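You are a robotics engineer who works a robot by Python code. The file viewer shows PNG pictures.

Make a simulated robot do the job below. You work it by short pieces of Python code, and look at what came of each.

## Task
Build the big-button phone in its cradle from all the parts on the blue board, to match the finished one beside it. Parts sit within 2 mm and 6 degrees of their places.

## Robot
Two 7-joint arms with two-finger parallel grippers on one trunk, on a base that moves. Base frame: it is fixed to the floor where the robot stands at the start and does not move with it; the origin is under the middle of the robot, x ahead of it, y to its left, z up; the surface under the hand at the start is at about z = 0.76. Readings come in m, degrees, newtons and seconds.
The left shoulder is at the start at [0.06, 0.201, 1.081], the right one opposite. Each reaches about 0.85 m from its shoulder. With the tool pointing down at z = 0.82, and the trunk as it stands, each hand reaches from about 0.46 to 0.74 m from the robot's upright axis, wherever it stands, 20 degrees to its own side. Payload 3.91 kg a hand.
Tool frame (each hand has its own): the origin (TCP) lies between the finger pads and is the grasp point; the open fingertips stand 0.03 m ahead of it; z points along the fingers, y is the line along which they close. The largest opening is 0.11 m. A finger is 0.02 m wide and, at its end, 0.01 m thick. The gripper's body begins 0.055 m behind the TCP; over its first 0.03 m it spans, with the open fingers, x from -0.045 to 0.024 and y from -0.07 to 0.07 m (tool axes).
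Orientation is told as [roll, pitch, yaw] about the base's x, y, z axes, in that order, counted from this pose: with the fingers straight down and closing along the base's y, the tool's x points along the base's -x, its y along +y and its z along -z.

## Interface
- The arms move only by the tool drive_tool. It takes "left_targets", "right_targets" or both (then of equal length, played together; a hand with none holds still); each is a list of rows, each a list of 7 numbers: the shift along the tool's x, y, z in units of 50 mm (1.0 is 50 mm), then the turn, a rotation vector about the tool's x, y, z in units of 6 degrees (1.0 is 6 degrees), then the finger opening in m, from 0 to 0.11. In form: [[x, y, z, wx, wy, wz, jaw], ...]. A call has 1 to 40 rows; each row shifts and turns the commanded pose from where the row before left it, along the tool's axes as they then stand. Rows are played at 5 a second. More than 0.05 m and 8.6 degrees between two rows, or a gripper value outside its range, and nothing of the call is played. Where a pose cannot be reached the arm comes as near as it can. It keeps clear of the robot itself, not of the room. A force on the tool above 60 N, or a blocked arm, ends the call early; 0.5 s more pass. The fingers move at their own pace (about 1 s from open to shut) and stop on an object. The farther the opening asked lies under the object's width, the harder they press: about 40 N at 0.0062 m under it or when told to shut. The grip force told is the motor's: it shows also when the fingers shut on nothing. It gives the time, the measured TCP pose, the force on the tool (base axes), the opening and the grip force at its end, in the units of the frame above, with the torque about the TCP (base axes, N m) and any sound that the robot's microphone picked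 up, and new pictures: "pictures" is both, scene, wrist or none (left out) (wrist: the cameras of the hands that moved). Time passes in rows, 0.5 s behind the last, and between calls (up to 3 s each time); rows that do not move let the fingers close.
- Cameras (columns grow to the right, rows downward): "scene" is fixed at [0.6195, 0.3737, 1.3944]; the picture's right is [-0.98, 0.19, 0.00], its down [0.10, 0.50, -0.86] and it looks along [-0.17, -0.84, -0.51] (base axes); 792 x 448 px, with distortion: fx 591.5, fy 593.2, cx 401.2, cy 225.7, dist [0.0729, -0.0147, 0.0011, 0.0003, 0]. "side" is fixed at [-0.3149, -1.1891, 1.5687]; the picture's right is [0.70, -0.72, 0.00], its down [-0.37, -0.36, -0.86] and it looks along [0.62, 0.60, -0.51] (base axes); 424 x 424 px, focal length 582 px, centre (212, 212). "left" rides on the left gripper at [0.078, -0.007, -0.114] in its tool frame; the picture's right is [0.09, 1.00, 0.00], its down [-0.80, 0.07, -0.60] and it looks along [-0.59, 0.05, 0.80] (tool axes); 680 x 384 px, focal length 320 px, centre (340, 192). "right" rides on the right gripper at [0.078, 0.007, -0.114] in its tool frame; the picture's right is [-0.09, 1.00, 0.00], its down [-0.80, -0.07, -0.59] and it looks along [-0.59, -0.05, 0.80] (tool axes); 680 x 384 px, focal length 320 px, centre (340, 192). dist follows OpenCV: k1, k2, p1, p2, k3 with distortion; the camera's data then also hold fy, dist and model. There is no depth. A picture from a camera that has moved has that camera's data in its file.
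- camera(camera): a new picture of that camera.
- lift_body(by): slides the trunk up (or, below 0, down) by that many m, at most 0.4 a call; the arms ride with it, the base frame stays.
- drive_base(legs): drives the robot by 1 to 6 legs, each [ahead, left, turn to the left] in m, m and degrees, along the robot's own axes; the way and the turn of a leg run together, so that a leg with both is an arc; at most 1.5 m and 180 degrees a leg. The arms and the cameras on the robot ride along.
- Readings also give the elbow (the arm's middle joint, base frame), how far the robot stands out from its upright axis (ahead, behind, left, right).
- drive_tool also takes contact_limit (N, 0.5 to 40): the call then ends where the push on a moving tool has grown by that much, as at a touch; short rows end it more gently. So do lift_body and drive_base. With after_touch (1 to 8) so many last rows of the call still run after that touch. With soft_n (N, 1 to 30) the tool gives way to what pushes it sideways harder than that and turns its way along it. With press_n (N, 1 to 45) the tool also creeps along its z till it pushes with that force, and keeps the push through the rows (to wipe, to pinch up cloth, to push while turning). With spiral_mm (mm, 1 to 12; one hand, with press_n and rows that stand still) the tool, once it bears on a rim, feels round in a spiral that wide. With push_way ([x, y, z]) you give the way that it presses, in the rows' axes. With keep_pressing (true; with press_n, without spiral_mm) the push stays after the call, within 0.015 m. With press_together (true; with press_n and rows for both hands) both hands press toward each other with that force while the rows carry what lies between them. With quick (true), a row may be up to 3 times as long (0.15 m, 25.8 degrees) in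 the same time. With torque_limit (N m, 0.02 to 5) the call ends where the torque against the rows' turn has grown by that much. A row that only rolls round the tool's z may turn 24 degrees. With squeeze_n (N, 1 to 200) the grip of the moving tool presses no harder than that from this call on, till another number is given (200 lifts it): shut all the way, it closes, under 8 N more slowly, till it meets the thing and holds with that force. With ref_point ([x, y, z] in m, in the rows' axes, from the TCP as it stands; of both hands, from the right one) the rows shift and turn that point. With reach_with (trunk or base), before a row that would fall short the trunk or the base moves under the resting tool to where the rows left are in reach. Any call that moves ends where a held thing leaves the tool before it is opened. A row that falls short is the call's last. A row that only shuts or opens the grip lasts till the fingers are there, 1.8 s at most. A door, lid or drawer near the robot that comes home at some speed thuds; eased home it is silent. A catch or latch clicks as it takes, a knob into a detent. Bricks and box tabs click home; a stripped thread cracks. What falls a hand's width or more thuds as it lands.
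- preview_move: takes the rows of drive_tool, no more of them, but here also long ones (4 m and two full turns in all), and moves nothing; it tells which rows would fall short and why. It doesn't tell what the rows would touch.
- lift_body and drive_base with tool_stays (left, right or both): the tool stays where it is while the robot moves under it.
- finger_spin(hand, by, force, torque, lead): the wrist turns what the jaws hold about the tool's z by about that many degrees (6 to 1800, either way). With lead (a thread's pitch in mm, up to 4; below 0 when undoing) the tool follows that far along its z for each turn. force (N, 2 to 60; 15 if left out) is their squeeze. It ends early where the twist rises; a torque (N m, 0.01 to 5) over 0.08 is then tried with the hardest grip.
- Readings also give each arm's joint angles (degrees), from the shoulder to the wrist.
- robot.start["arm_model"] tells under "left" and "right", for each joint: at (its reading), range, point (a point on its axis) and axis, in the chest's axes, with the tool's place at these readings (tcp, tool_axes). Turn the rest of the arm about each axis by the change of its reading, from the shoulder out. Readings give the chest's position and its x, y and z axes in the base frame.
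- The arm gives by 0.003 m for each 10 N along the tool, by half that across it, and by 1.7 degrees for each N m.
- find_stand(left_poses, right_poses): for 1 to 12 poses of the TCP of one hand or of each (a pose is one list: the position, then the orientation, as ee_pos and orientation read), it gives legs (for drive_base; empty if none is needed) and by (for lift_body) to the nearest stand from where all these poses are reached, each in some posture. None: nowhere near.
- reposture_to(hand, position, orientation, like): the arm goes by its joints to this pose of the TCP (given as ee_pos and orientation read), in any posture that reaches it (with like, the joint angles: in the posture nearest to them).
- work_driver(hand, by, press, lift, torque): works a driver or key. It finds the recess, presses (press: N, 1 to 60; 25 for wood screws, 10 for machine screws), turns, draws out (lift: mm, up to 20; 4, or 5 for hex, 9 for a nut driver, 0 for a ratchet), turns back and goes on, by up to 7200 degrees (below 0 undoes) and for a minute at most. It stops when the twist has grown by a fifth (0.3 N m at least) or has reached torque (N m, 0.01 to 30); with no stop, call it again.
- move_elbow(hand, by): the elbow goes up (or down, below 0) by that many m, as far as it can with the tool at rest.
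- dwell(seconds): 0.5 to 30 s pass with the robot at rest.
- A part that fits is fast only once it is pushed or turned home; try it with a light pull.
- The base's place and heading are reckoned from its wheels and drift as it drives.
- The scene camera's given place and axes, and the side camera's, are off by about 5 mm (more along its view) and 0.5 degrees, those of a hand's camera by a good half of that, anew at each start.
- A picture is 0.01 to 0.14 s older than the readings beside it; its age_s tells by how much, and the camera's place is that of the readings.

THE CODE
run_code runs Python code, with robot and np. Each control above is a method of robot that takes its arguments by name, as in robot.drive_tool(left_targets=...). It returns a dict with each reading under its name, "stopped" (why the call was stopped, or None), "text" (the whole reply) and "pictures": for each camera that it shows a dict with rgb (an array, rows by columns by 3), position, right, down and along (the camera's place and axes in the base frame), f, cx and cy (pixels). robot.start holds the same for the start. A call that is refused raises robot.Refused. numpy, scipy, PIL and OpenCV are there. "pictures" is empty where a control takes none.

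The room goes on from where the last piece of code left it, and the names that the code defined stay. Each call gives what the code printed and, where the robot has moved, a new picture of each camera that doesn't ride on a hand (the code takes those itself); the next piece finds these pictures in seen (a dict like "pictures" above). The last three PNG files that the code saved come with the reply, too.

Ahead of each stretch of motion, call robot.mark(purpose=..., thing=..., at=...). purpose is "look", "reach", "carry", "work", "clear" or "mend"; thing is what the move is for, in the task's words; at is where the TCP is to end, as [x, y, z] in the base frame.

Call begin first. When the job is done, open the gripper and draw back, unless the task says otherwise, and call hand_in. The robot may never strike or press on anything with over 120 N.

Request:
begin()

```text
The code runs in /workdir/runs/start0.
clock: 0.0
left_ee_pos: [0.3703, -0.0762, 1.0414]
left_orientation: [0.0, 0.0, -0.1]
left_contact_force: [-0.1, -0.1, 0.4]
left_torque: [-0.02, -0.01, 0.02]
left_width: 0.11
left_grip_force: 0.0
left_joint angles: [-45.7, 37.7, 0.1, 93.3, -15.4, 64.5, 54.4]
left_elbow: [0.2042, 0.1518, 1.3851]
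right_ee_pos: [0.3056, -0.414, 1.0506]
right_orientation: [0.1, 0.0, 0.1]
right_contact_force: [0.6, 0.3, 0.6]
right_torque: [0.01, -0.01, 0.02]
right_width: 0.1099
right_grip_force: 0.0
right_joint angles: [26.2, -2.6, -3.2, 111.2, -19.8, 62.6, -21.6]
right_elbow: [0.0427, -0.3098, 1.3985]
trunk travel left (down, up): [-0.525, 0.065]
robot x, y, heading: [0.0003, -0.0008, 0.0]
stands out: [0.422, 0.287, 0.298, 0.484]
chest position: [0.0012, -0.001, 1.0807]
chest axes: [[1.0, 0.0, -0.0012], [0.0, 1.0, 0.0011], [0.0012, -0.0011, 1.0]]
at 0 s; pictures: scene, side
```

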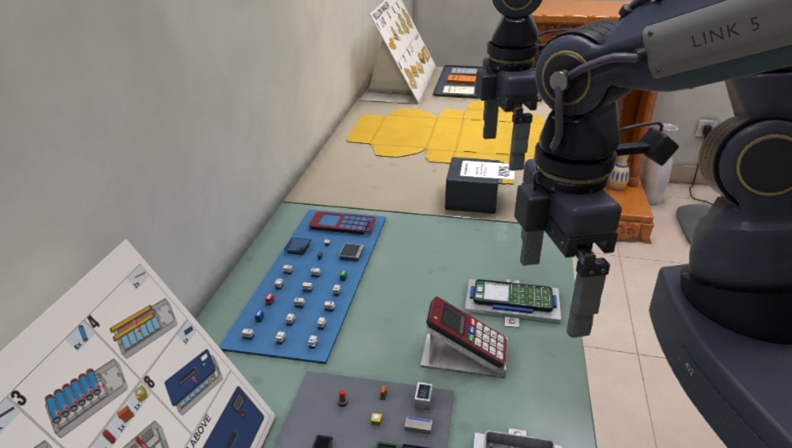

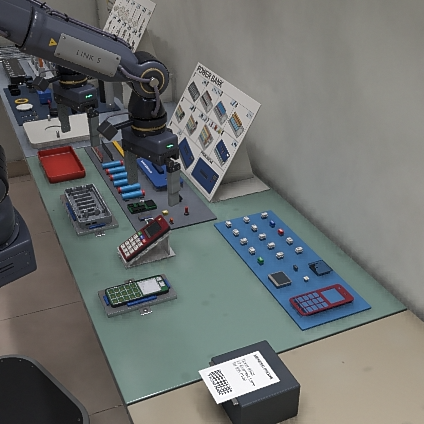

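```python
from PIL import Image
import cv2, json
print(robot.start.keys())
print(robot.start['text'] if 'text' in robot.start else '')
print(robot.start['arm_model'])
P={}
for c in ['scene','side','left','right']:
    r=robot.camera(camera=c)
    p=r['pictures'][c]
    P[c]=p
    print(c,{k:v for k,v in p.items() if k!='rgb'}, p['rgb'].shape)
Image.fromarray(P['left']['rgb']).resize((1360,768),Image.LANCZOS).save('l.png')
Image.fromarray(P['right']['rgb']).resize((1360,768),Image.LANCZOS).save('r.png')
Image.fromarray(P['scene']['rgb'][190:400,200:600]).resize((1600,840),Image.LANCZOS).save('s.png')
```

```text
dict_keys(['stopped', 'text', 'clock', 'left_ee_pos', 'left_orientation', 'left_contact_force', 'left_torque', 'left_width', 'left_grip_force', 'left_joint angles', 'left_elbow', 'right_ee_pos', 'right_orientation', 'right_contact_force', 'right_torque', 'right_width', 'right_grip_force', 'right_joint angles', 'right_elbow', 'trunk travel left (down, up)', 'robot x, y, heading', 'stands out', 'chest position', 'chest axes', 'pictures', 'arm_model'])
clock: 0.0
left_ee_pos: [0.3703, -0.0762, 1.0414]
left_orientation: [0.0, 0.0, -0.1]
left_contact_force: [-0.1, -0.1, 0.4]
left_torque: [-0.02, -0.01, 0.02]
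left_width: 0.11
left_grip_force: 0.0
left_joint angles: [-45.7, 37.7, 0.1, 93.3, -15.4, 64.5, 54.4]
left_elbow: [0.2042, 0.1518, 1.3851]
right_ee_pos: [0.3056, -0.414, 1.0506]
right_orientation: [0.1, 0.0, 0.1]
right_contact_force: [0.6, 0.3, 0.6]
right_torque: [0.01, -0.01, 0.02]
right_width: 0.1099
right_grip_force: 0.0
right_joint angles: [26.2, -2.6, -3.2, 111.2, -19.8, 62.6, -21.6]
right_elbow: [0.0427, -0.3098, 1.3985]
trunk travel left (down, up): [-0.525, 0.065]
robot x, y, heading: [0.0003, -0.0008, 0.0]
stands out: [0.422, 0.287, 0.298, 0.484]
chest position: [0.0012, -0.001, 1.0807]
chest axes: [[1.0, 0.0, -0.0012], [0.0, 1.0, 0.0011], [0.0012, -0.0011, 1.0]]
{'left': {'at': [-45.68, 37.66, 0.12, 93.3, -15.45, 64.5, 54.37], 'range': [[-129.0, 129.0], [-84.0, 118.0], [-147.0, 147.0], [2.0, 152.0], [-164.0, 164.0], [-115.0, 115.0], [-172.0, 172.0]], 'point': [[0.0589, 0.1472, -0.1511], [0.0587, 0.2026, 0.0001], [0.1019, 0.1886, 0.0907], [0.2026, 0.1559, 0.3023], [0.2552, 0.0826, 0.2595], [0.3669, -0.0732, 0.1686], [0.367, -0.0733, 0.0986]], 'axis': [[-0.0011, 0.3439, 0.939], [0.7158, 0.656, -0.2394], [-0.4258, 0.1382, -0.8942], [0.7169, 0.6545, -0.2402], [-0.5266, 0.7341, 0.4286], [0.8127, 0.5827, 0.0005], [-0.0016, 0.0014, 1.0]], 'slides': [False, False, False, False, False, False, False], 'tcp': [0.3672, -0.0735, -0.0364], 'tool_axes': [[-1.0, -0.0001, -0.0016], [-0.0001, 1.0, -0.0014], [0.0016, -0.0014, -1.0]]}, 'right': {'at': [26.23, -2.61, -3.22, 111.23, -19.79, 62.63, -21.64], 'range': [[-129.0, 129.0], [-84.0, 118.0], [-147.0, 147.0], [2.0, 152.0], [-164.0, 164.0], [-115.0, 115.0], [-172.0, 172.0]], 'point': [[0.0589, -0.1452, -0.1507], [0.0587, -0.2002, 0.0005], [0.0544, -0.2329, 0.0964], [0.0445, -0.3093, 0.3201], [0.127, -0.342, 0.2744], [0.3023, -0.4116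, 0.1772], [0.3024, -0.4116, 0.1072]], 'axis': [[0.0011, 0.3419, -0.9398], [0.4416, 0.843, 0.3072], [-0.042, -0.3226, 0.9456], [0.4912, 0.8175, 0.3007], [0.8262, -0.3279, -0.4582], [0.3688, 0.9295, -0.0003], [0.0016, -0.001, -1.0]], 'slides': [False, False, False, False, False, False, False], 'tcp': [0.3026, -0.4118, -0.0278], 'tool_axes': [[-1.0, 0.0, -0.0016], [0.0, 1.0, -0.001], [0.0016, -0.001, -1.0]]}}
scene {'position': array([0.6195, 0.3737, 1.3944]), 'right': array([-0.981 ,  0.1939,  0.    ]), 'down': array([ 0.0995,  0.5032, -0.8584]), 'along': array([-0.1664, -0.8421, -0.513 ]), 'f': 591.5, 'cx': 401.2, 'cy': 225.7, 'fy': 593.2, 'dist': array([ 0.0729, -0.0147,  0.0011,  0.0003,  0.    ]), 'model': 'radial', 'age_s': 0.043} (448, 792, 3)
side {'position': array([-0.3149, -1.1891,  1.5687]), 'right': array([ 0.6962, -0.7178,  0.    ]), 'down': array([-0.3674, -0.3564, -0.8591]), 'along': array([ 0.6167,  0.5981, -0.5119]), 'f': 582.5, 'cx': 212.0, 'cy': 212.0, 'age_s': 0.046} (424, 424, 3)
left {'position': array([ 0.2924, -0.0827,  1.1573]), 'right': array([-0.0875,  0.9962,  0.0025]), 'down': array([0.8015, 0.069 , 0.5939]), 'along': array([ 0.5916,  0.0539, -0.8045]), 'f': 319.8, 'cx': 340.0, 'cy': 192.0, 'age_s': 0.033} (384, 680, 3)
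right {'position': array([ 0.2278, -0.407 ,  1.1666]), 'right': array([0.0863, 0.9962, 0.0013]), 'down': array([ 0.8015, -0.0702,  0.5939]), 'along': array([ 0.5918, -0.0503, -0.8045]), 'f': 319.8, 'cx': 340.0, 'cy': 192.0, 'age_s': 0.038} (384, 680, 3)
at 0 s; pictures: l.png, r.png, s.png
```

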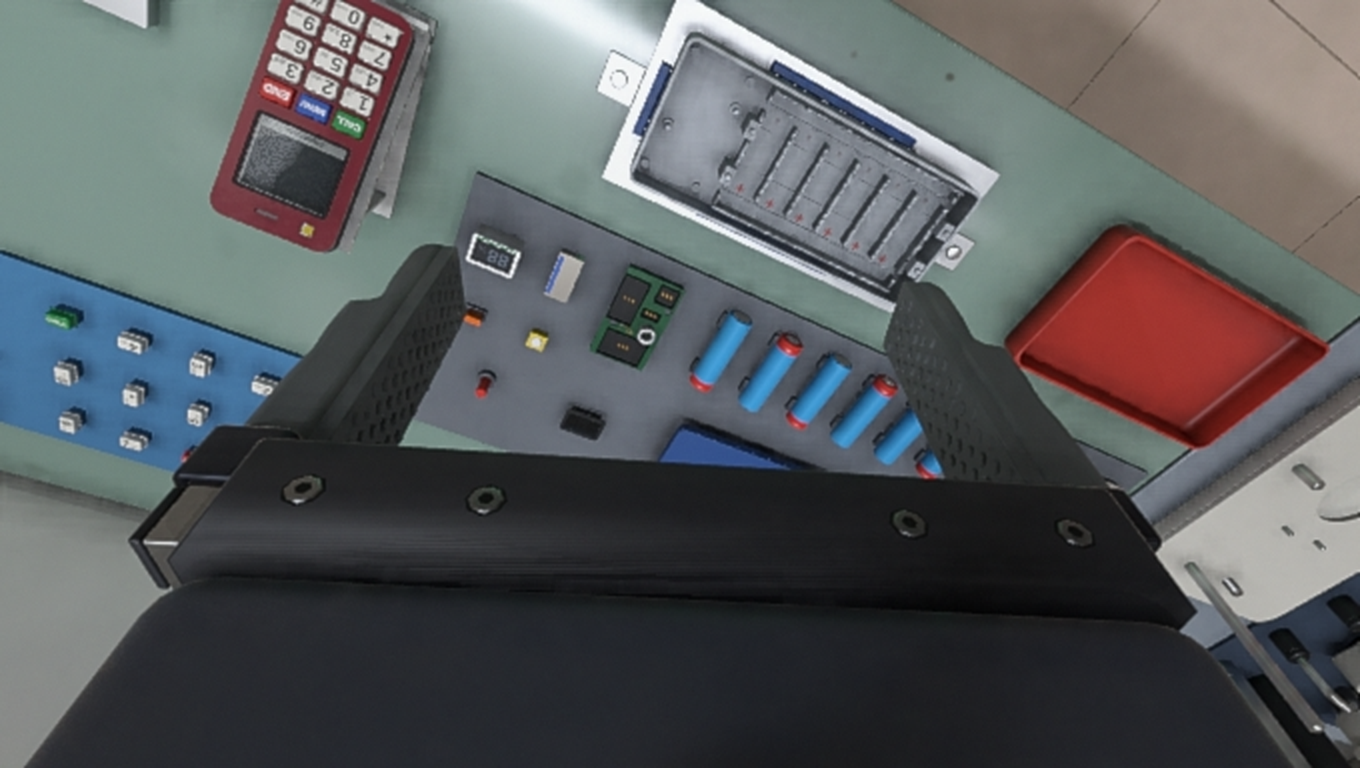

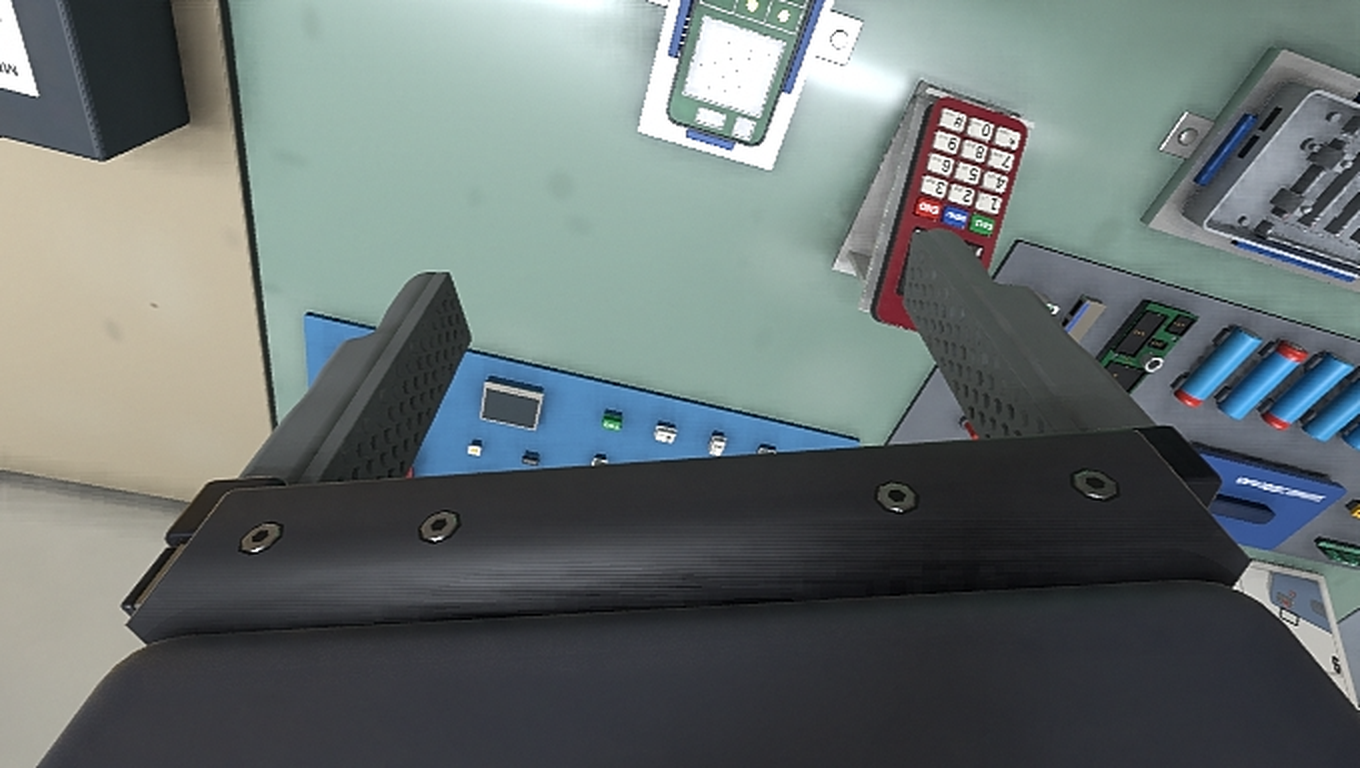

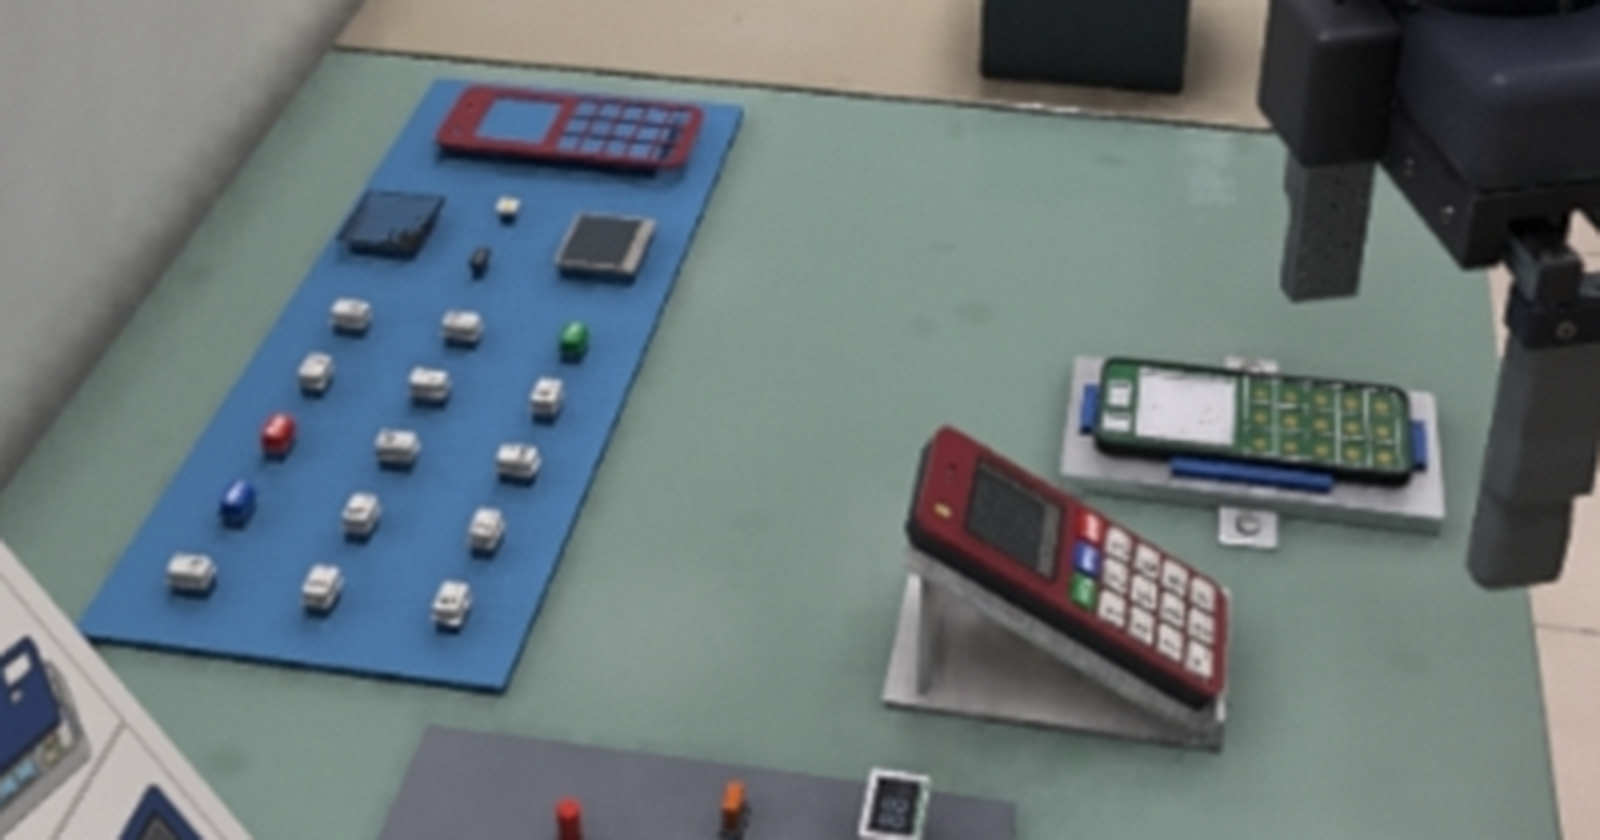

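```python
from scipy.spatial.transform import Rotation as Rot
from PIL import ImageDraw
def camR(p):
    R=np.array([p['right'],p['down'],p['along']],float)
    u,s,vt=np.linalg.svd(R); return u@vt
def proj(p,X):
    X=np.asarray(X,float); sh=X.shape[:-1]
    c=(X.reshape(-1,3)-np.array(p['position']))@camR(p).T
    x=c[:,0]/c[:,2]; y=c[:,1]/c[:,2]
    if 'dist' in p:
        k1,k2,p1,p2,k3=p['dist']; r2=x*x+y*y; k=1+k1*r2+k2*r2**2+k3*r2**3
        x,y=x*k+2*p1*x*y+p2*(r2+2*x*x), y*k+p1*(r2+2*y*y)+2*p2*x*y
    uv=np.stack([p['f']*x+p['cx'],p.get('fy',p['f'])*y+p['cy']],-1)
    uv[c[:,2]<=0]=-1e4
    return uv.reshape(sh+(2,))
def ray(p,uv):
    u,v=uv
    x=(u-p['cx'])/p['f']; y=(v-p['cy'])/p.get('fy',p['f'])
    if 'dist' in p:
        K=np.array([[p['f'],0,p['cx']],[0,p['fy'],p['cy']],[0,0,1]])
        x,y=cv2.undistortPoints(np.array([[[u,v]]],float),K,np.array(p['dist']))[0,0]
    d=camR(p).T@np.array([x,y,1.]); return d/np.linalg.norm(d)
def back(p,uv,z):
    d=ray(p,uv); o=np.array(p['position']); return o+d*(z-o[2])/d[2]
def tri(obs):
    A=np.zeros((3,3)); b=np.zeros(3)
    for p,uv in obs:
        d=ray(p,uv); M=np.eye(3)-np.outer(d,d); A+=M; b+=M@np.array(p['position'])
    X=np.linalg.solve(A,b)
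    return X,[np.round(proj(p,X)-np.array(uv),1) for p,uv in obs]
def ortho(p,x0,x1,y0,y1,z,res=0.0005,grid=0.05):
    # picture: up = +x, left = +y
    xs=np.arange(x1,x0,-res); ys=np.arange(y1,y0,-res)
    X,Y=np.meshgrid(xs,ys,indexing='ij')
    uv=proj(p,np.stack([X,Y,np.full_like(X,z)],-1)).astype(np.float32)
    im=cv2.remap(p['rgb'],uv[...,0]-0.5,uv[...,1]-0.5,cv2.INTER_CUBIC)
    im=Image.fromarray(im); d=ImageDraw.Draw(im)
    if grid:
        for x in np.arange(np.ceil(x0/grid)*grid,x1,grid):
            r=(x1-x)/res; d.line([(0,r),(12,r)],fill=(255,255,0)); d.text((14,r-5),f'{x:.3f}',fill=(255,255,0))
            for y in np.arange(np.ceil(y0/grid)*grid,y1,grid):
                c=(y1-y)/res; d.line([(c-3,r),(c+3,r)],fill=(255,0,255)); d.line([(c,r-3),(c,r+3)],fill=(255,0,255))
        for y in np.arange(np.ceil(y0/grid)*grid,y1,grid):
            c=(y1-y)/res; d.line([(c,0),(c,12)],fill=(255,255,0)); d.text((c-15,14),f'{y:.3f}',fill=(255,255,0))
    return im
ortho(P['scene'],0.15,0.75,-0.8,-0.1,0.765).save('o1.png')
ortho(P['side'],0.15,0.75,-0.8,-0.1,0.765).save('o2.png')
ortho(P['right'],0.15,0.75,-0.8,-0.1,0.765).save('o3.png')
```

```text
at 0 s; pictures: o1.png, o2.png, o3.png
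```

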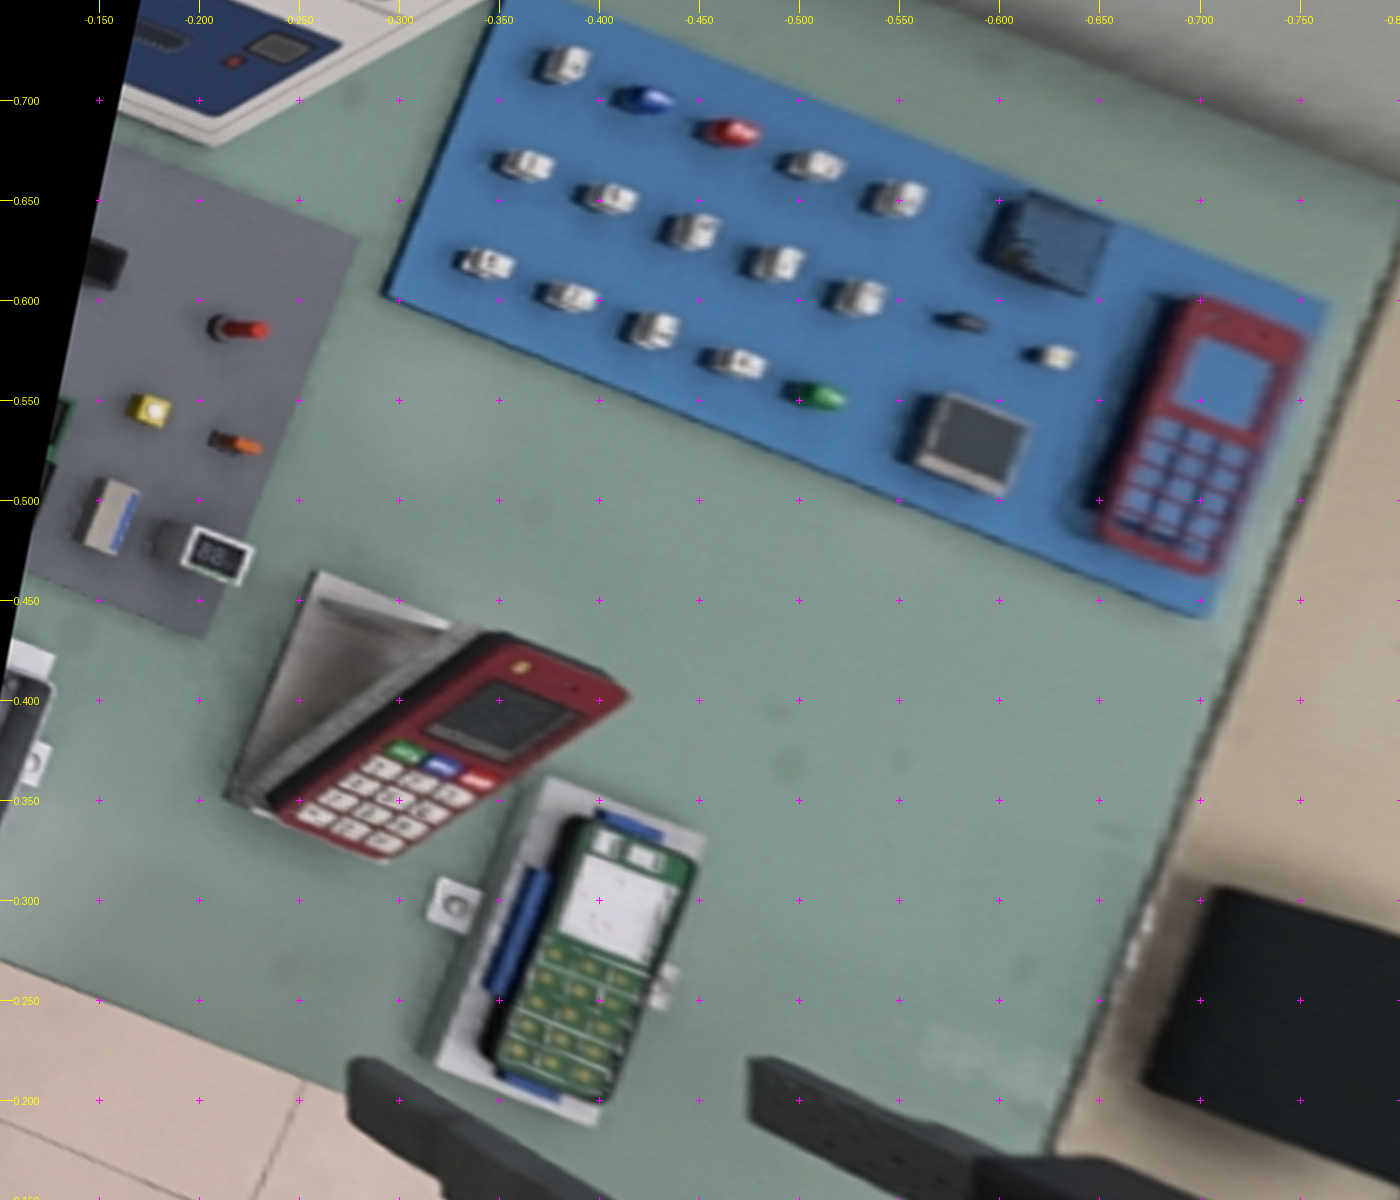

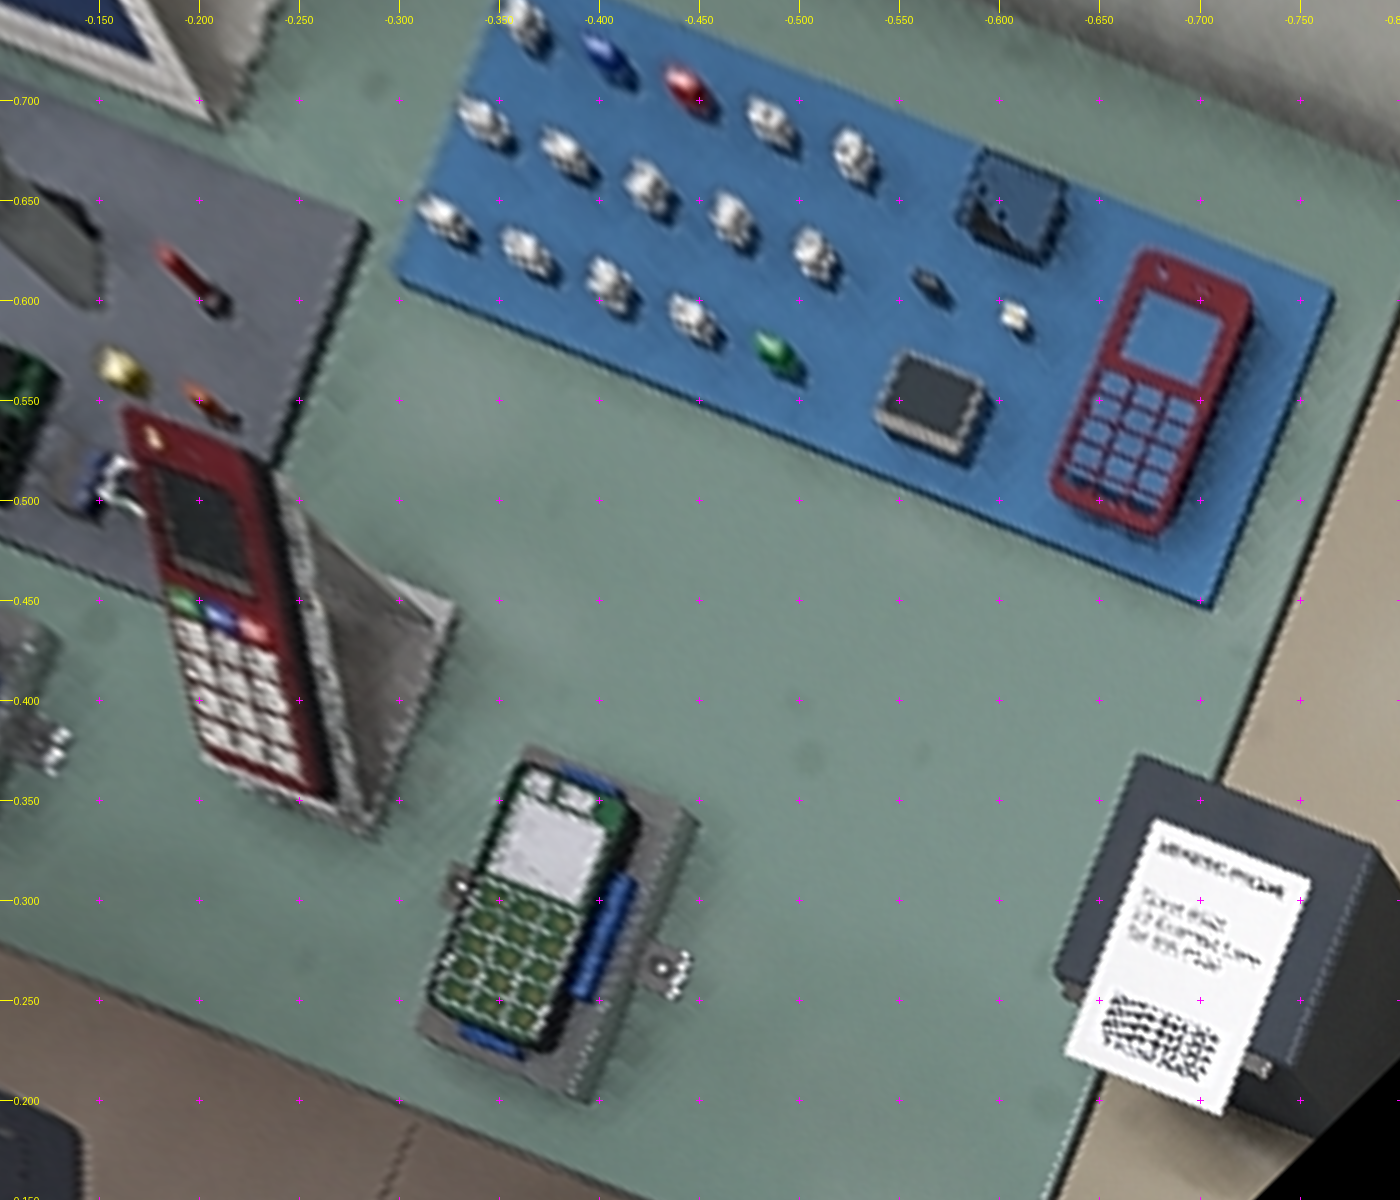

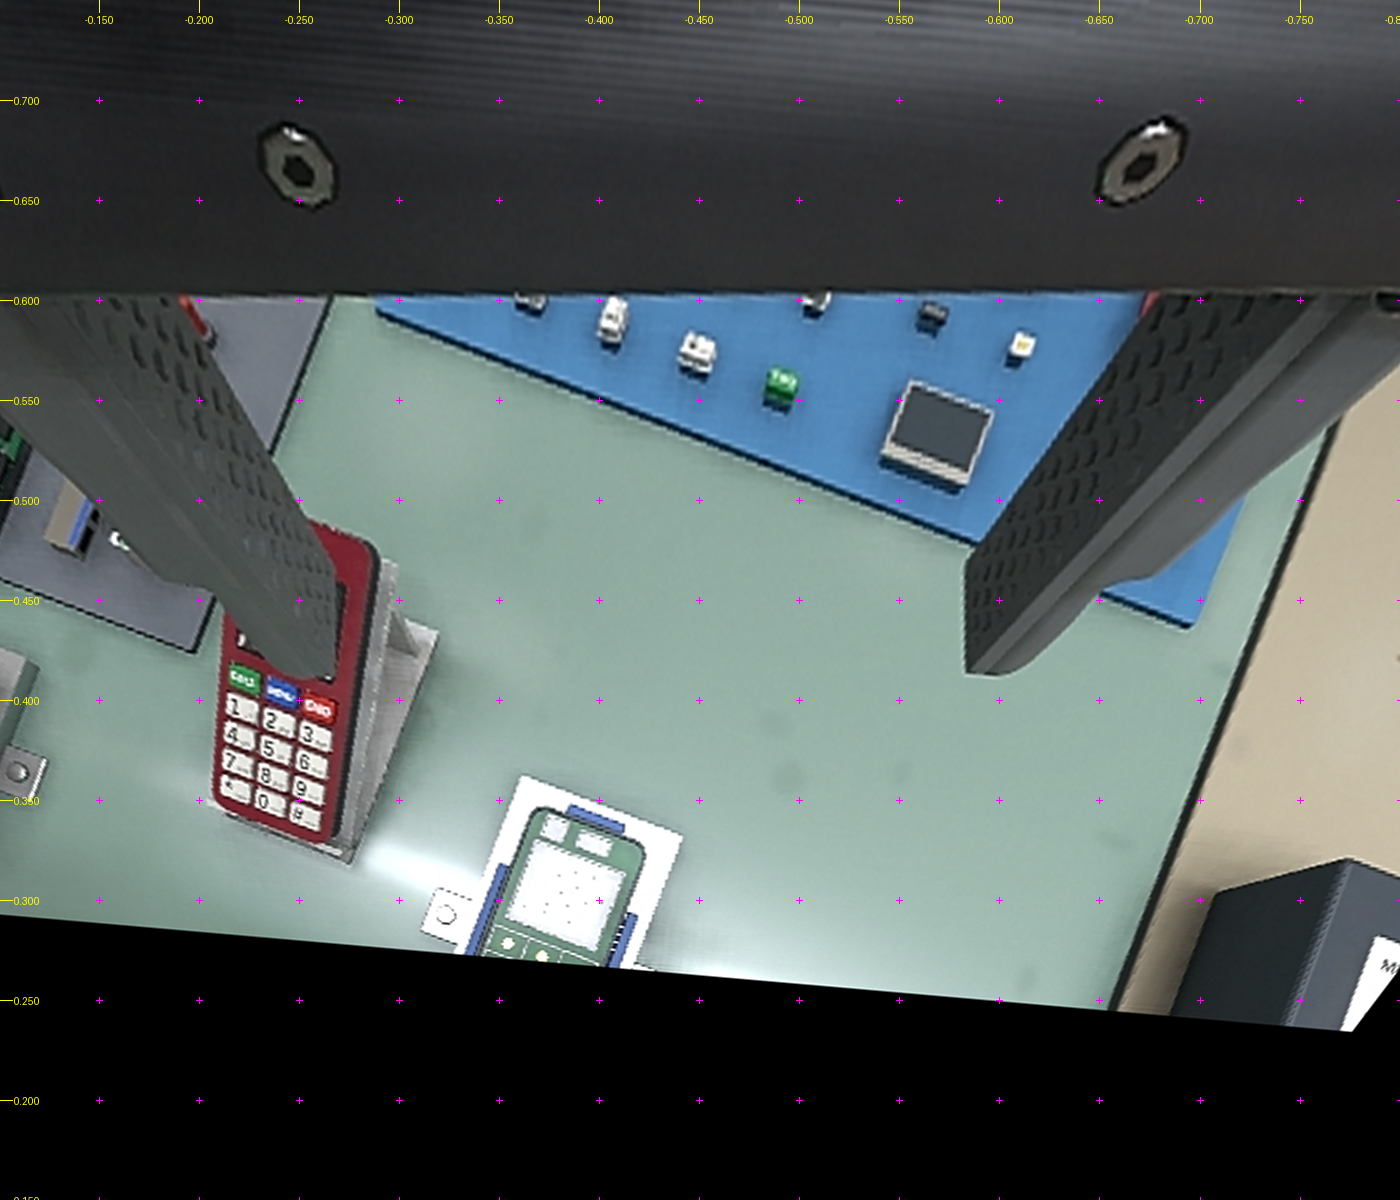

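```python
pts={'cradle':[0.275,-0.385,0.82],'k_far_l':[0.72,-0.37,0.805],'k_far_r':[0.65,-0.535,0.805],'lens':[0.63,-0.61,0.805],'cover':[0.54,-0.69,0.805],'disp':[0.53,-0.57,0.805]}
for yaw in [-20,70,-110,160]:
    for n,p in pts.items():
        r=robot.find_stand(right_poses=[p+[0,0,yaw]])
        print(yaw,n,r['text'].replace('\n',' | ')[:200])
for yaws in [[-20],[-20,70],[-20,-110]]:
    r=robot.find_stand(right_poses=[p+[0,0,y] for p in pts.values() for y in yaws]); print(yaws,r['text'])
    r=robot.find_stand(left_poses=[p+[0,0,y] for p in pts.values() for y in yaws]); print('L',yaws,r['text'])
```

```text
-20 cradle legs: [] | by: 0.0
-20 k_far_l legs: [[0.15, -0.075, 0.0]] | by: 0.0
-20 k_far_r legs: [[0.15, -0.075, 0.0]] | by: 0.0
-20 lens legs: [[0.15, -0.15, 0.0]] | by: 0.0
-20 cover legs: [[0.15, -0.15, 0.0]] | by: 0.0
-20 disp legs: [[0.075, -0.075, 0.0]] | by: 0.0
70 cradle legs: [] | by: 0.0
70 k_far_l legs: [[0.15, -0.075, 0.0]] | by: 0.0
70 k_far_r legs: [[0.15, -0.075, 0.0]] | by: 0.0
70 lens legs: [[0.15, -0.15, 0.0]] | by: 0.0
70 cover legs: [[0.15, -0.15, 0.0]] | by: 0.0
70 disp legs: [[0.075, -0.075, 0.0]] | by: 0.0
-110 cradle legs: [] | by: 0.0
-110 k_far_l legs: [[0.15, -0.075, 0.0]] | by: 0.0
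-110 k_far_r legs: [[0.15, -0.075, 0.0]] | by: 0.0
-110 lens legs: [[0.15, -0.15, 0.0]] | by: 0.0
-110 cover legs: [[0.15, -0.15, 0.0]] | by: 0.0
-110 disp legs: [[0.075, -0.075, 0.0]] | by: 0.0
160 cradle legs: [] | by: 0.0
160 k_far_l legs: [[0.15, -0.075, 0.0]] | by: 0.0
160 k_far_r legs: [[0.15, -0.075, 0.0]] | by: 0.0
160 lens legs: [[0.15, -0.15, 0.0]] | by: 0.0
160 cover legs: [[0.15, -0.15, 0.0]] | by: 0.0
160 disp legs: [[0.075, -0.075, 0.0]] | by: 0.0
[-20] legs: [[0.3, 0.0, 0.0], [0.0, 0.0, 15.0]]
by: 0.0
L [-20] legs: [[0.15, -0.3, 0.0], [0.0, 0.0, -60.0]]
by: -0.3
[-20, 70] legs: [[0.3, 0.0, 0.0], [0.0, 0.0, 15.0]]
by: 0.0
L [-20, 70] legs: [[0.15, -0.3, 0.0], [0.0, 0.0, -60.0]]
by: -0.3
[-20, -110] legs: [[0.3, 0.0, 0.0], [0.0, 0.0, 15.0]]
by: 0.0
L [-20, -110] legs: [[0.15, -0.3, 0.0], [0.0, 0.0, -60.0]]
by: -0.3
at 0 s; pictures: scene, side
```

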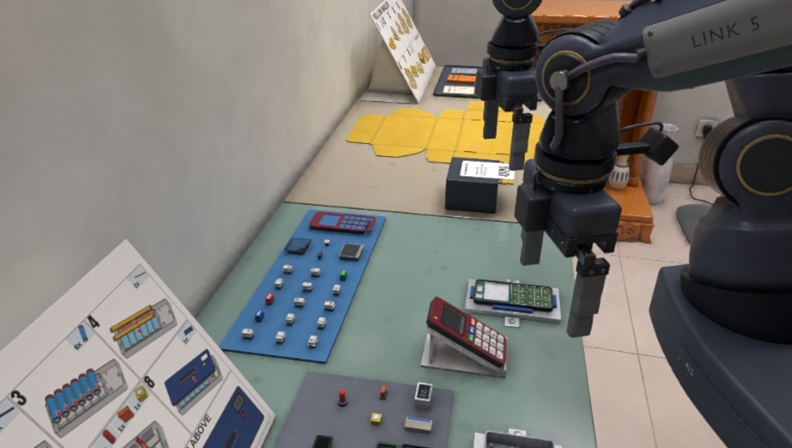

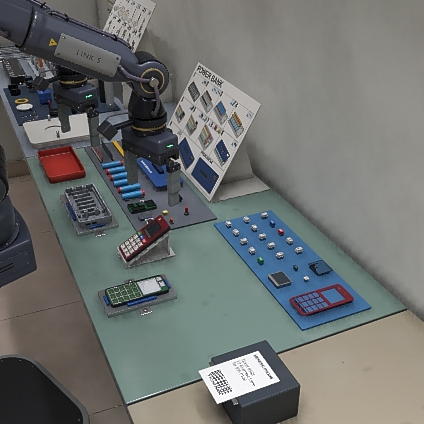

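```python
AM=robot.start['arm_model']
def fk(hand,q,full=False):
    m=AM[hand]; R=np.eye(3); t=np.zeros(3); pts=[];axs=[]
    for i in range(7):
        a=np.array(m['axis'][i]); a/=np.linalg.norm(a); p=np.array(m['point'][i])
        pts.append(R@p+t); axs.append(R@a)
        Ri=Rot.from_rotvec(a*np.radians(q[i]-m['at'][i])).as_matrix()
        t=R@(p-Ri@p)+t; R=R@Ri
    T=R@np.array(m['tcp'])+t; A=R@np.array(m['tool_axes']).T
    if full: return T,A,np.array(pts),np.array(axs)
    return T,A
R0=np.array([[-1,0,0],[0,1,0],[0,0,-1.]])
def ori2R(o): return Rot.from_euler('xyz',o,degrees=True).as_matrix()@R0
def R2ori(R): return Rot.from_matrix(R@R0.T).as_euler('xyz',degrees=True)
def ik(hand,p,R,q0,it=80):
    q=np.array(q0,float); rg=np.array(AM[hand]['range'])
    for k in range(it):
        T,A,pts,axs=fk(hand,q,True)
        e=np.r_[p-T,0.2*Rot.from_matrix(R@A.T).as_rotvec()]
        if np.linalg.norm(e)<2e-4: break
        J=np.vstack([np.cross(axs,T-pts).T,0.2*axs.T])
        dq=J.T@np.linalg.solve(J@J.T+1e-4*np.eye(6),e)
        dq=np.degrees(dq); dq*=min(1,15/np.abs(dq).max())
        q=np.clip(q+dq,rg[:,0]+2,rg[:,1]-2)
    return q,np.linalg.norm(e)
T,A,pp,ax=fk('right',AM['right']['at'],True)
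print(T,np.round(pp,3))
sh=pp[1]; el=pp[3]; wr=pp[5]
print('upper',np.linalg.norm(el-sh),'fore',np.linalg.norm(wr-el),'wrist->tcp',np.linalg.norm(T-wr))
# max shoulder-wrist distance
for q4 in [2,10,20,30,45,60,90,120,140,152]:
    q=list(AM['right']['at']); q[3]=q4
    T,A,pp,ax=fk('right',q,True); print(q4,np.linalg.norm(pp[5]-pp[1]).round(3))
```

```text
[ 0.3026 -0.4118 -0.0278] [[ 0.059 -0.145 -0.151]
 [ 0.059 -0.2    0.   ]
 [ 0.054 -0.233  0.096]
 [ 0.044 -0.309  0.32 ]
 [ 0.127 -0.342  0.274]
 [ 0.302 -0.412  0.177]
 [ 0.302 -0.412  0.107]]
upper 0.33800681945783284 fore 0.3120040704862679 wrist->tcp 0.20500031707292551
2 0.65
10 0.648
20 0.64
30 0.628
45 0.601
60 0.563
90 0.46
120 0.326
140 0.224
152 0.159
at 0 s; pictures: none, as the robot has not moved
```

```python
def crop(p,x0,y0,x1,y1,s=4,gamma=1.0,rot=False):
    a=p['rgb'][y0:y1,x0:x1]
    if gamma!=1: a=(255*(a/255.)**gamma).astype(np.uint8)
    im=Image.fromarray(a).resize(((x1-x0)*s,(y1-y0)*s),Image.BICUBIC)
    return im.rotate(180) if rot else im
crop(P['side'],0,100,212,424,4,0.55).save('a.png')
crop(P['scene'],500,0,792,448,3,0.55).save('b.png')
th=np.radians(-20); U=np.array([np.cos(th),np.sin(th),0]); V=np.array([-np.sin(th),np.cos(th),0])
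for z in [0.1,0.2,0.3,0.4]:
    print(z,[back(P['side'],uv,z).round(3) for uv in [(25,358),(45,370),(75,420),(0,363)]])
for uv in [(128,403),(28,180)]:
    X=back(P['side'],uv,0.76); print(X.round(3),X@U,X@V)
for uv in [(575,280),(594,445)]:
    X=back(P['scene'],uv,0.76); print(X.round(3),X@U,X@V)
```

```text
0.1 [array([0.293, 0.304, 0.1  ]), array([0.311, 0.205, 0.1  ]), array([ 0.262, -0.041,  0.1  ]), array([0.221, 0.344, 0.1  ])]
0.2 [array([0.252, 0.202, 0.2  ]), array([0.268, 0.11 , 0.2  ]), array([ 0.223, -0.12 ,  0.2  ]), array([0.185, 0.24 , 0.2  ])]
0.3 [array([0.21 , 0.101, 0.3  ]), array([0.226, 0.015, 0.3  ]), array([ 0.184, -0.198,  0.3  ]), array([0.148, 0.136, 0.3  ])]
0.4 [array([ 0.169, -0.001,  0.4  ]), array([ 0.183, -0.079,  0.4  ]), array([ 0.144, -0.276,  0.4  ]), array([0.112, 0.031, 0.4  ])]
[ 0.088 -0.593  0.76 ] 0.28599989654963476 -0.5271633403330189
[0.411 0.28  0.76 ] 0.29000737964062623 0.40403157358640257
[ 0.143 -0.421  0.76 ] 0.2784732412230288 -0.34622511875720385
[ 0.278 -0.086  0.76 ] 0.29011038724933663 0.014370872589996036
at 0 s; pictures: a.png, b.png
```

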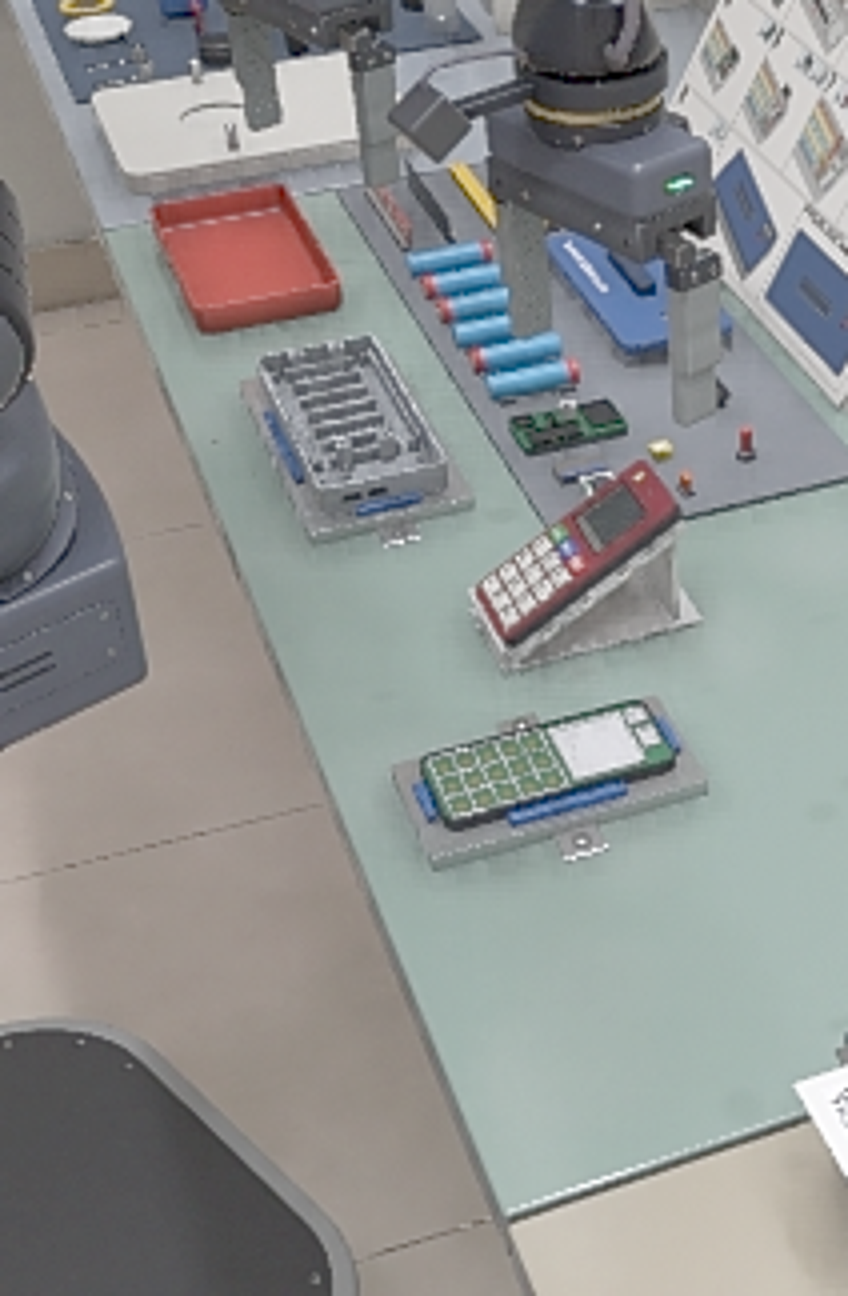

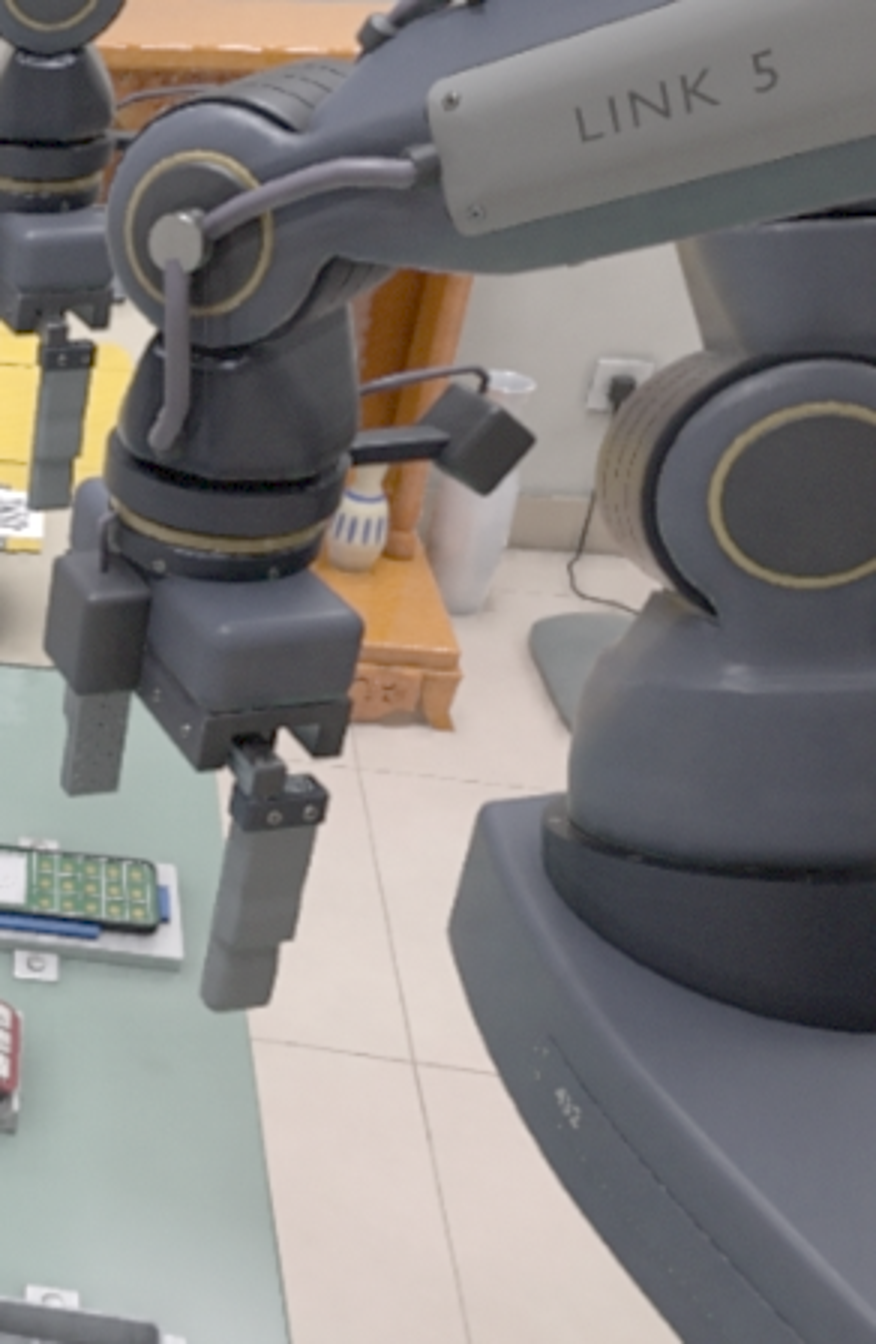

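```python
def to_stand(pose,st):
    # st=(u,v,heading deg, dz)
    c=st[0]*U+st[1]*V; h=np.radians(st[2]); Rz=Rot.from_euler('z',-h).as_matrix()
    p=Rz@(np.array(pose[:3])-c); p[2]-=st[3]
    return [float(x) for x in p]+[0,0,pose[3]-st[2]]
def uvz(u,v,z): return list(u*U+v*V+np.array([0,0,z]))
cr=[uvz(0.33,-0.25,0.825)+[-20],uvz(0.33,-0.285,0.825)+[-20],uvz(0.33,-0.25,0.825)+[70],uvz(0.33,-0.25,0.825)+[-110],uvz(0.33,-0.25,0.825)+[160]]
far=[[0.72,-0.37,0.805,-20],[0.65,-0.535,0.805,-20],[0.63,-0.61,0.805,-20],[0.54,-0.69,0.805,-20]]
def ok(pose,st):
    r=robot.find_stand(right_poses=[to_stand(pose,st)])
    return r.get('legs')==[] and r.get('by')==0
import time
t0=time.time()
for st in [(0.08,0.0,-20,0),(0.11,0.0,-20,0),(0.14,0.0,-20,0),(0.1,0.05,0,0),(0.07,0.0,0,0),(0.1,0.0,0,0),(0.05,0.0,20,0),(0.07,-0.05,20,0),(0.1,0.0,20,0)]:
    sh=Rot.from_euler('z',st[2]+20,degrees=True).apply([0.06,-0.2,0])[:2]+np.array(st[:2])
    print(st,'sh',sh.round(3),[int(ok(p,st)) for p in cr],[int(ok(p,st)) for p in far],round(time.time()-t0))
```

```text
(0.08, 0.0, -20, 0) sh [ 0.14 -0.2 ] [1, 1, 1, 1, 1] [0, 0, 0, 0] 4
(0.11, 0.0, -20, 0) sh [ 0.17 -0.2 ] [0, 0, 0, 0, 0] [0, 0, 0, 0] 8
(0.14, 0.0, -20, 0) sh [ 0.2 -0.2] [0, 0, 0, 0, 0] [0, 0, 0, 0] 11
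(0.1, 0.05, 0, 0) sh [ 0.225 -0.117] [0, 1, 0, 0, 0] [0, 0, 0, 0] 15
(0.07, 0.0, 0, 0) sh [ 0.195 -0.167] [0, 0, 0, 0, 0] [0, 0, 0, 0] 18
(0.1, 0.0, 0, 0) sh [ 0.225 -0.167] [0, 0, 0, 0, 0] [0, 0, 0, 0] 22
(0.05, 0.0, 20, 0) sh [ 0.225 -0.115] [0, 1, 0, 0, 0] [0, 0, 0, 0] 25
(0.07, -0.05, 20, 0) sh [ 0.245 -0.165] [0, 0, 0, 0, 0] [0, 0, 0, 0] 28
(0.1, 0.0, 20, 0) sh [ 0.275 -0.115] [0, 0, 0, 0, 0] [0, 0, 0, 0] 31
at 0 s; pictures: scene, side
```

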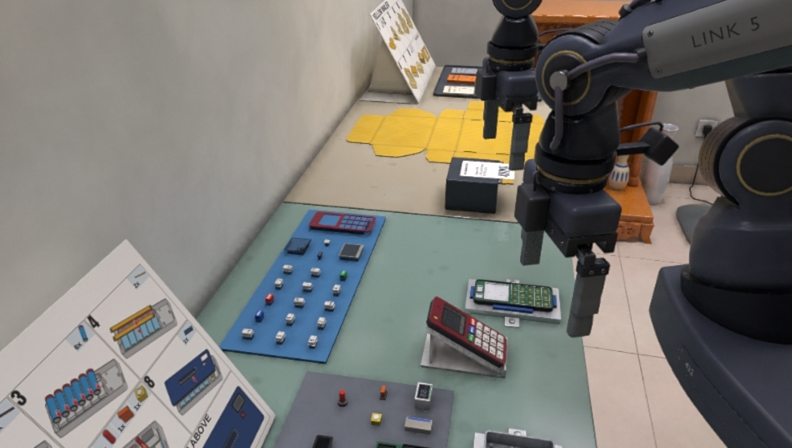

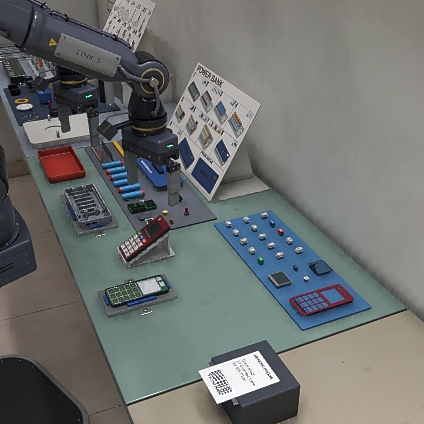

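```python
cur={'right':(np.array(robot.start['right_ee_pos']),ori2R(robot.start['right_orientation'])),'left':(np.array(robot.start['left_ee_pos']),ori2R(robot.start['left_orientation']))}
def row_between(p0,Ra,p1,Rb,jaw):
    d=Ra.T@(np.array(p1)-np.array(p0))/0.05
    w=np.degrees(Rot.from_matrix(Ra.T@Rb).as_rotvec())/6
    return [float(x) for x in np.r_[d,w,jaw]]
def prev(poses,hand='right'):
    p,R=cur[hand]; rows=[]
    for q in poses:
        Rb=ori2R(q[3:]); rows.append(row_between(p,R,q[:3],Rb,0.05)); p,R=np.array(q[:3]),Rb
    return robot.preview_move(**{hand+'_targets':rows})
sh0=np.array([0.06,-0.201,0])
for ang in [-20,-50]:
  d=np.array([np.cos(np.radians(ang)),np.sin(np.radians(ang)),0])
  for r in [0.58,0.60,0.62,0.64,0.20,0.18,0.16]:
    p=sh0+d*r; p[2]=0.81
    x=prev([list(p)+[0,0,-20]])
    print(ang,r,x['text'].replace('\n',' | ')[:330])
```

```text
-20 0.58 every row is in reach
-20 0.6 every row is in reach
-20 0.62 every row is in reach
-20 0.64 every row is in reach
-20 0.2 every row is in reach
-20 0.18 every row is in reach
-20 0.16 every row is in reach
-50 0.58 every row is in reach
-50 0.6 every row is in reach
-50 0.62 every row is in reach
-50 0.64 every row is in reach
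-50 0.2 every row is in reach
-50 0.18 every row is in reach
-50 0.16 every row is in reach
at 0 s; pictures: scene, side
```

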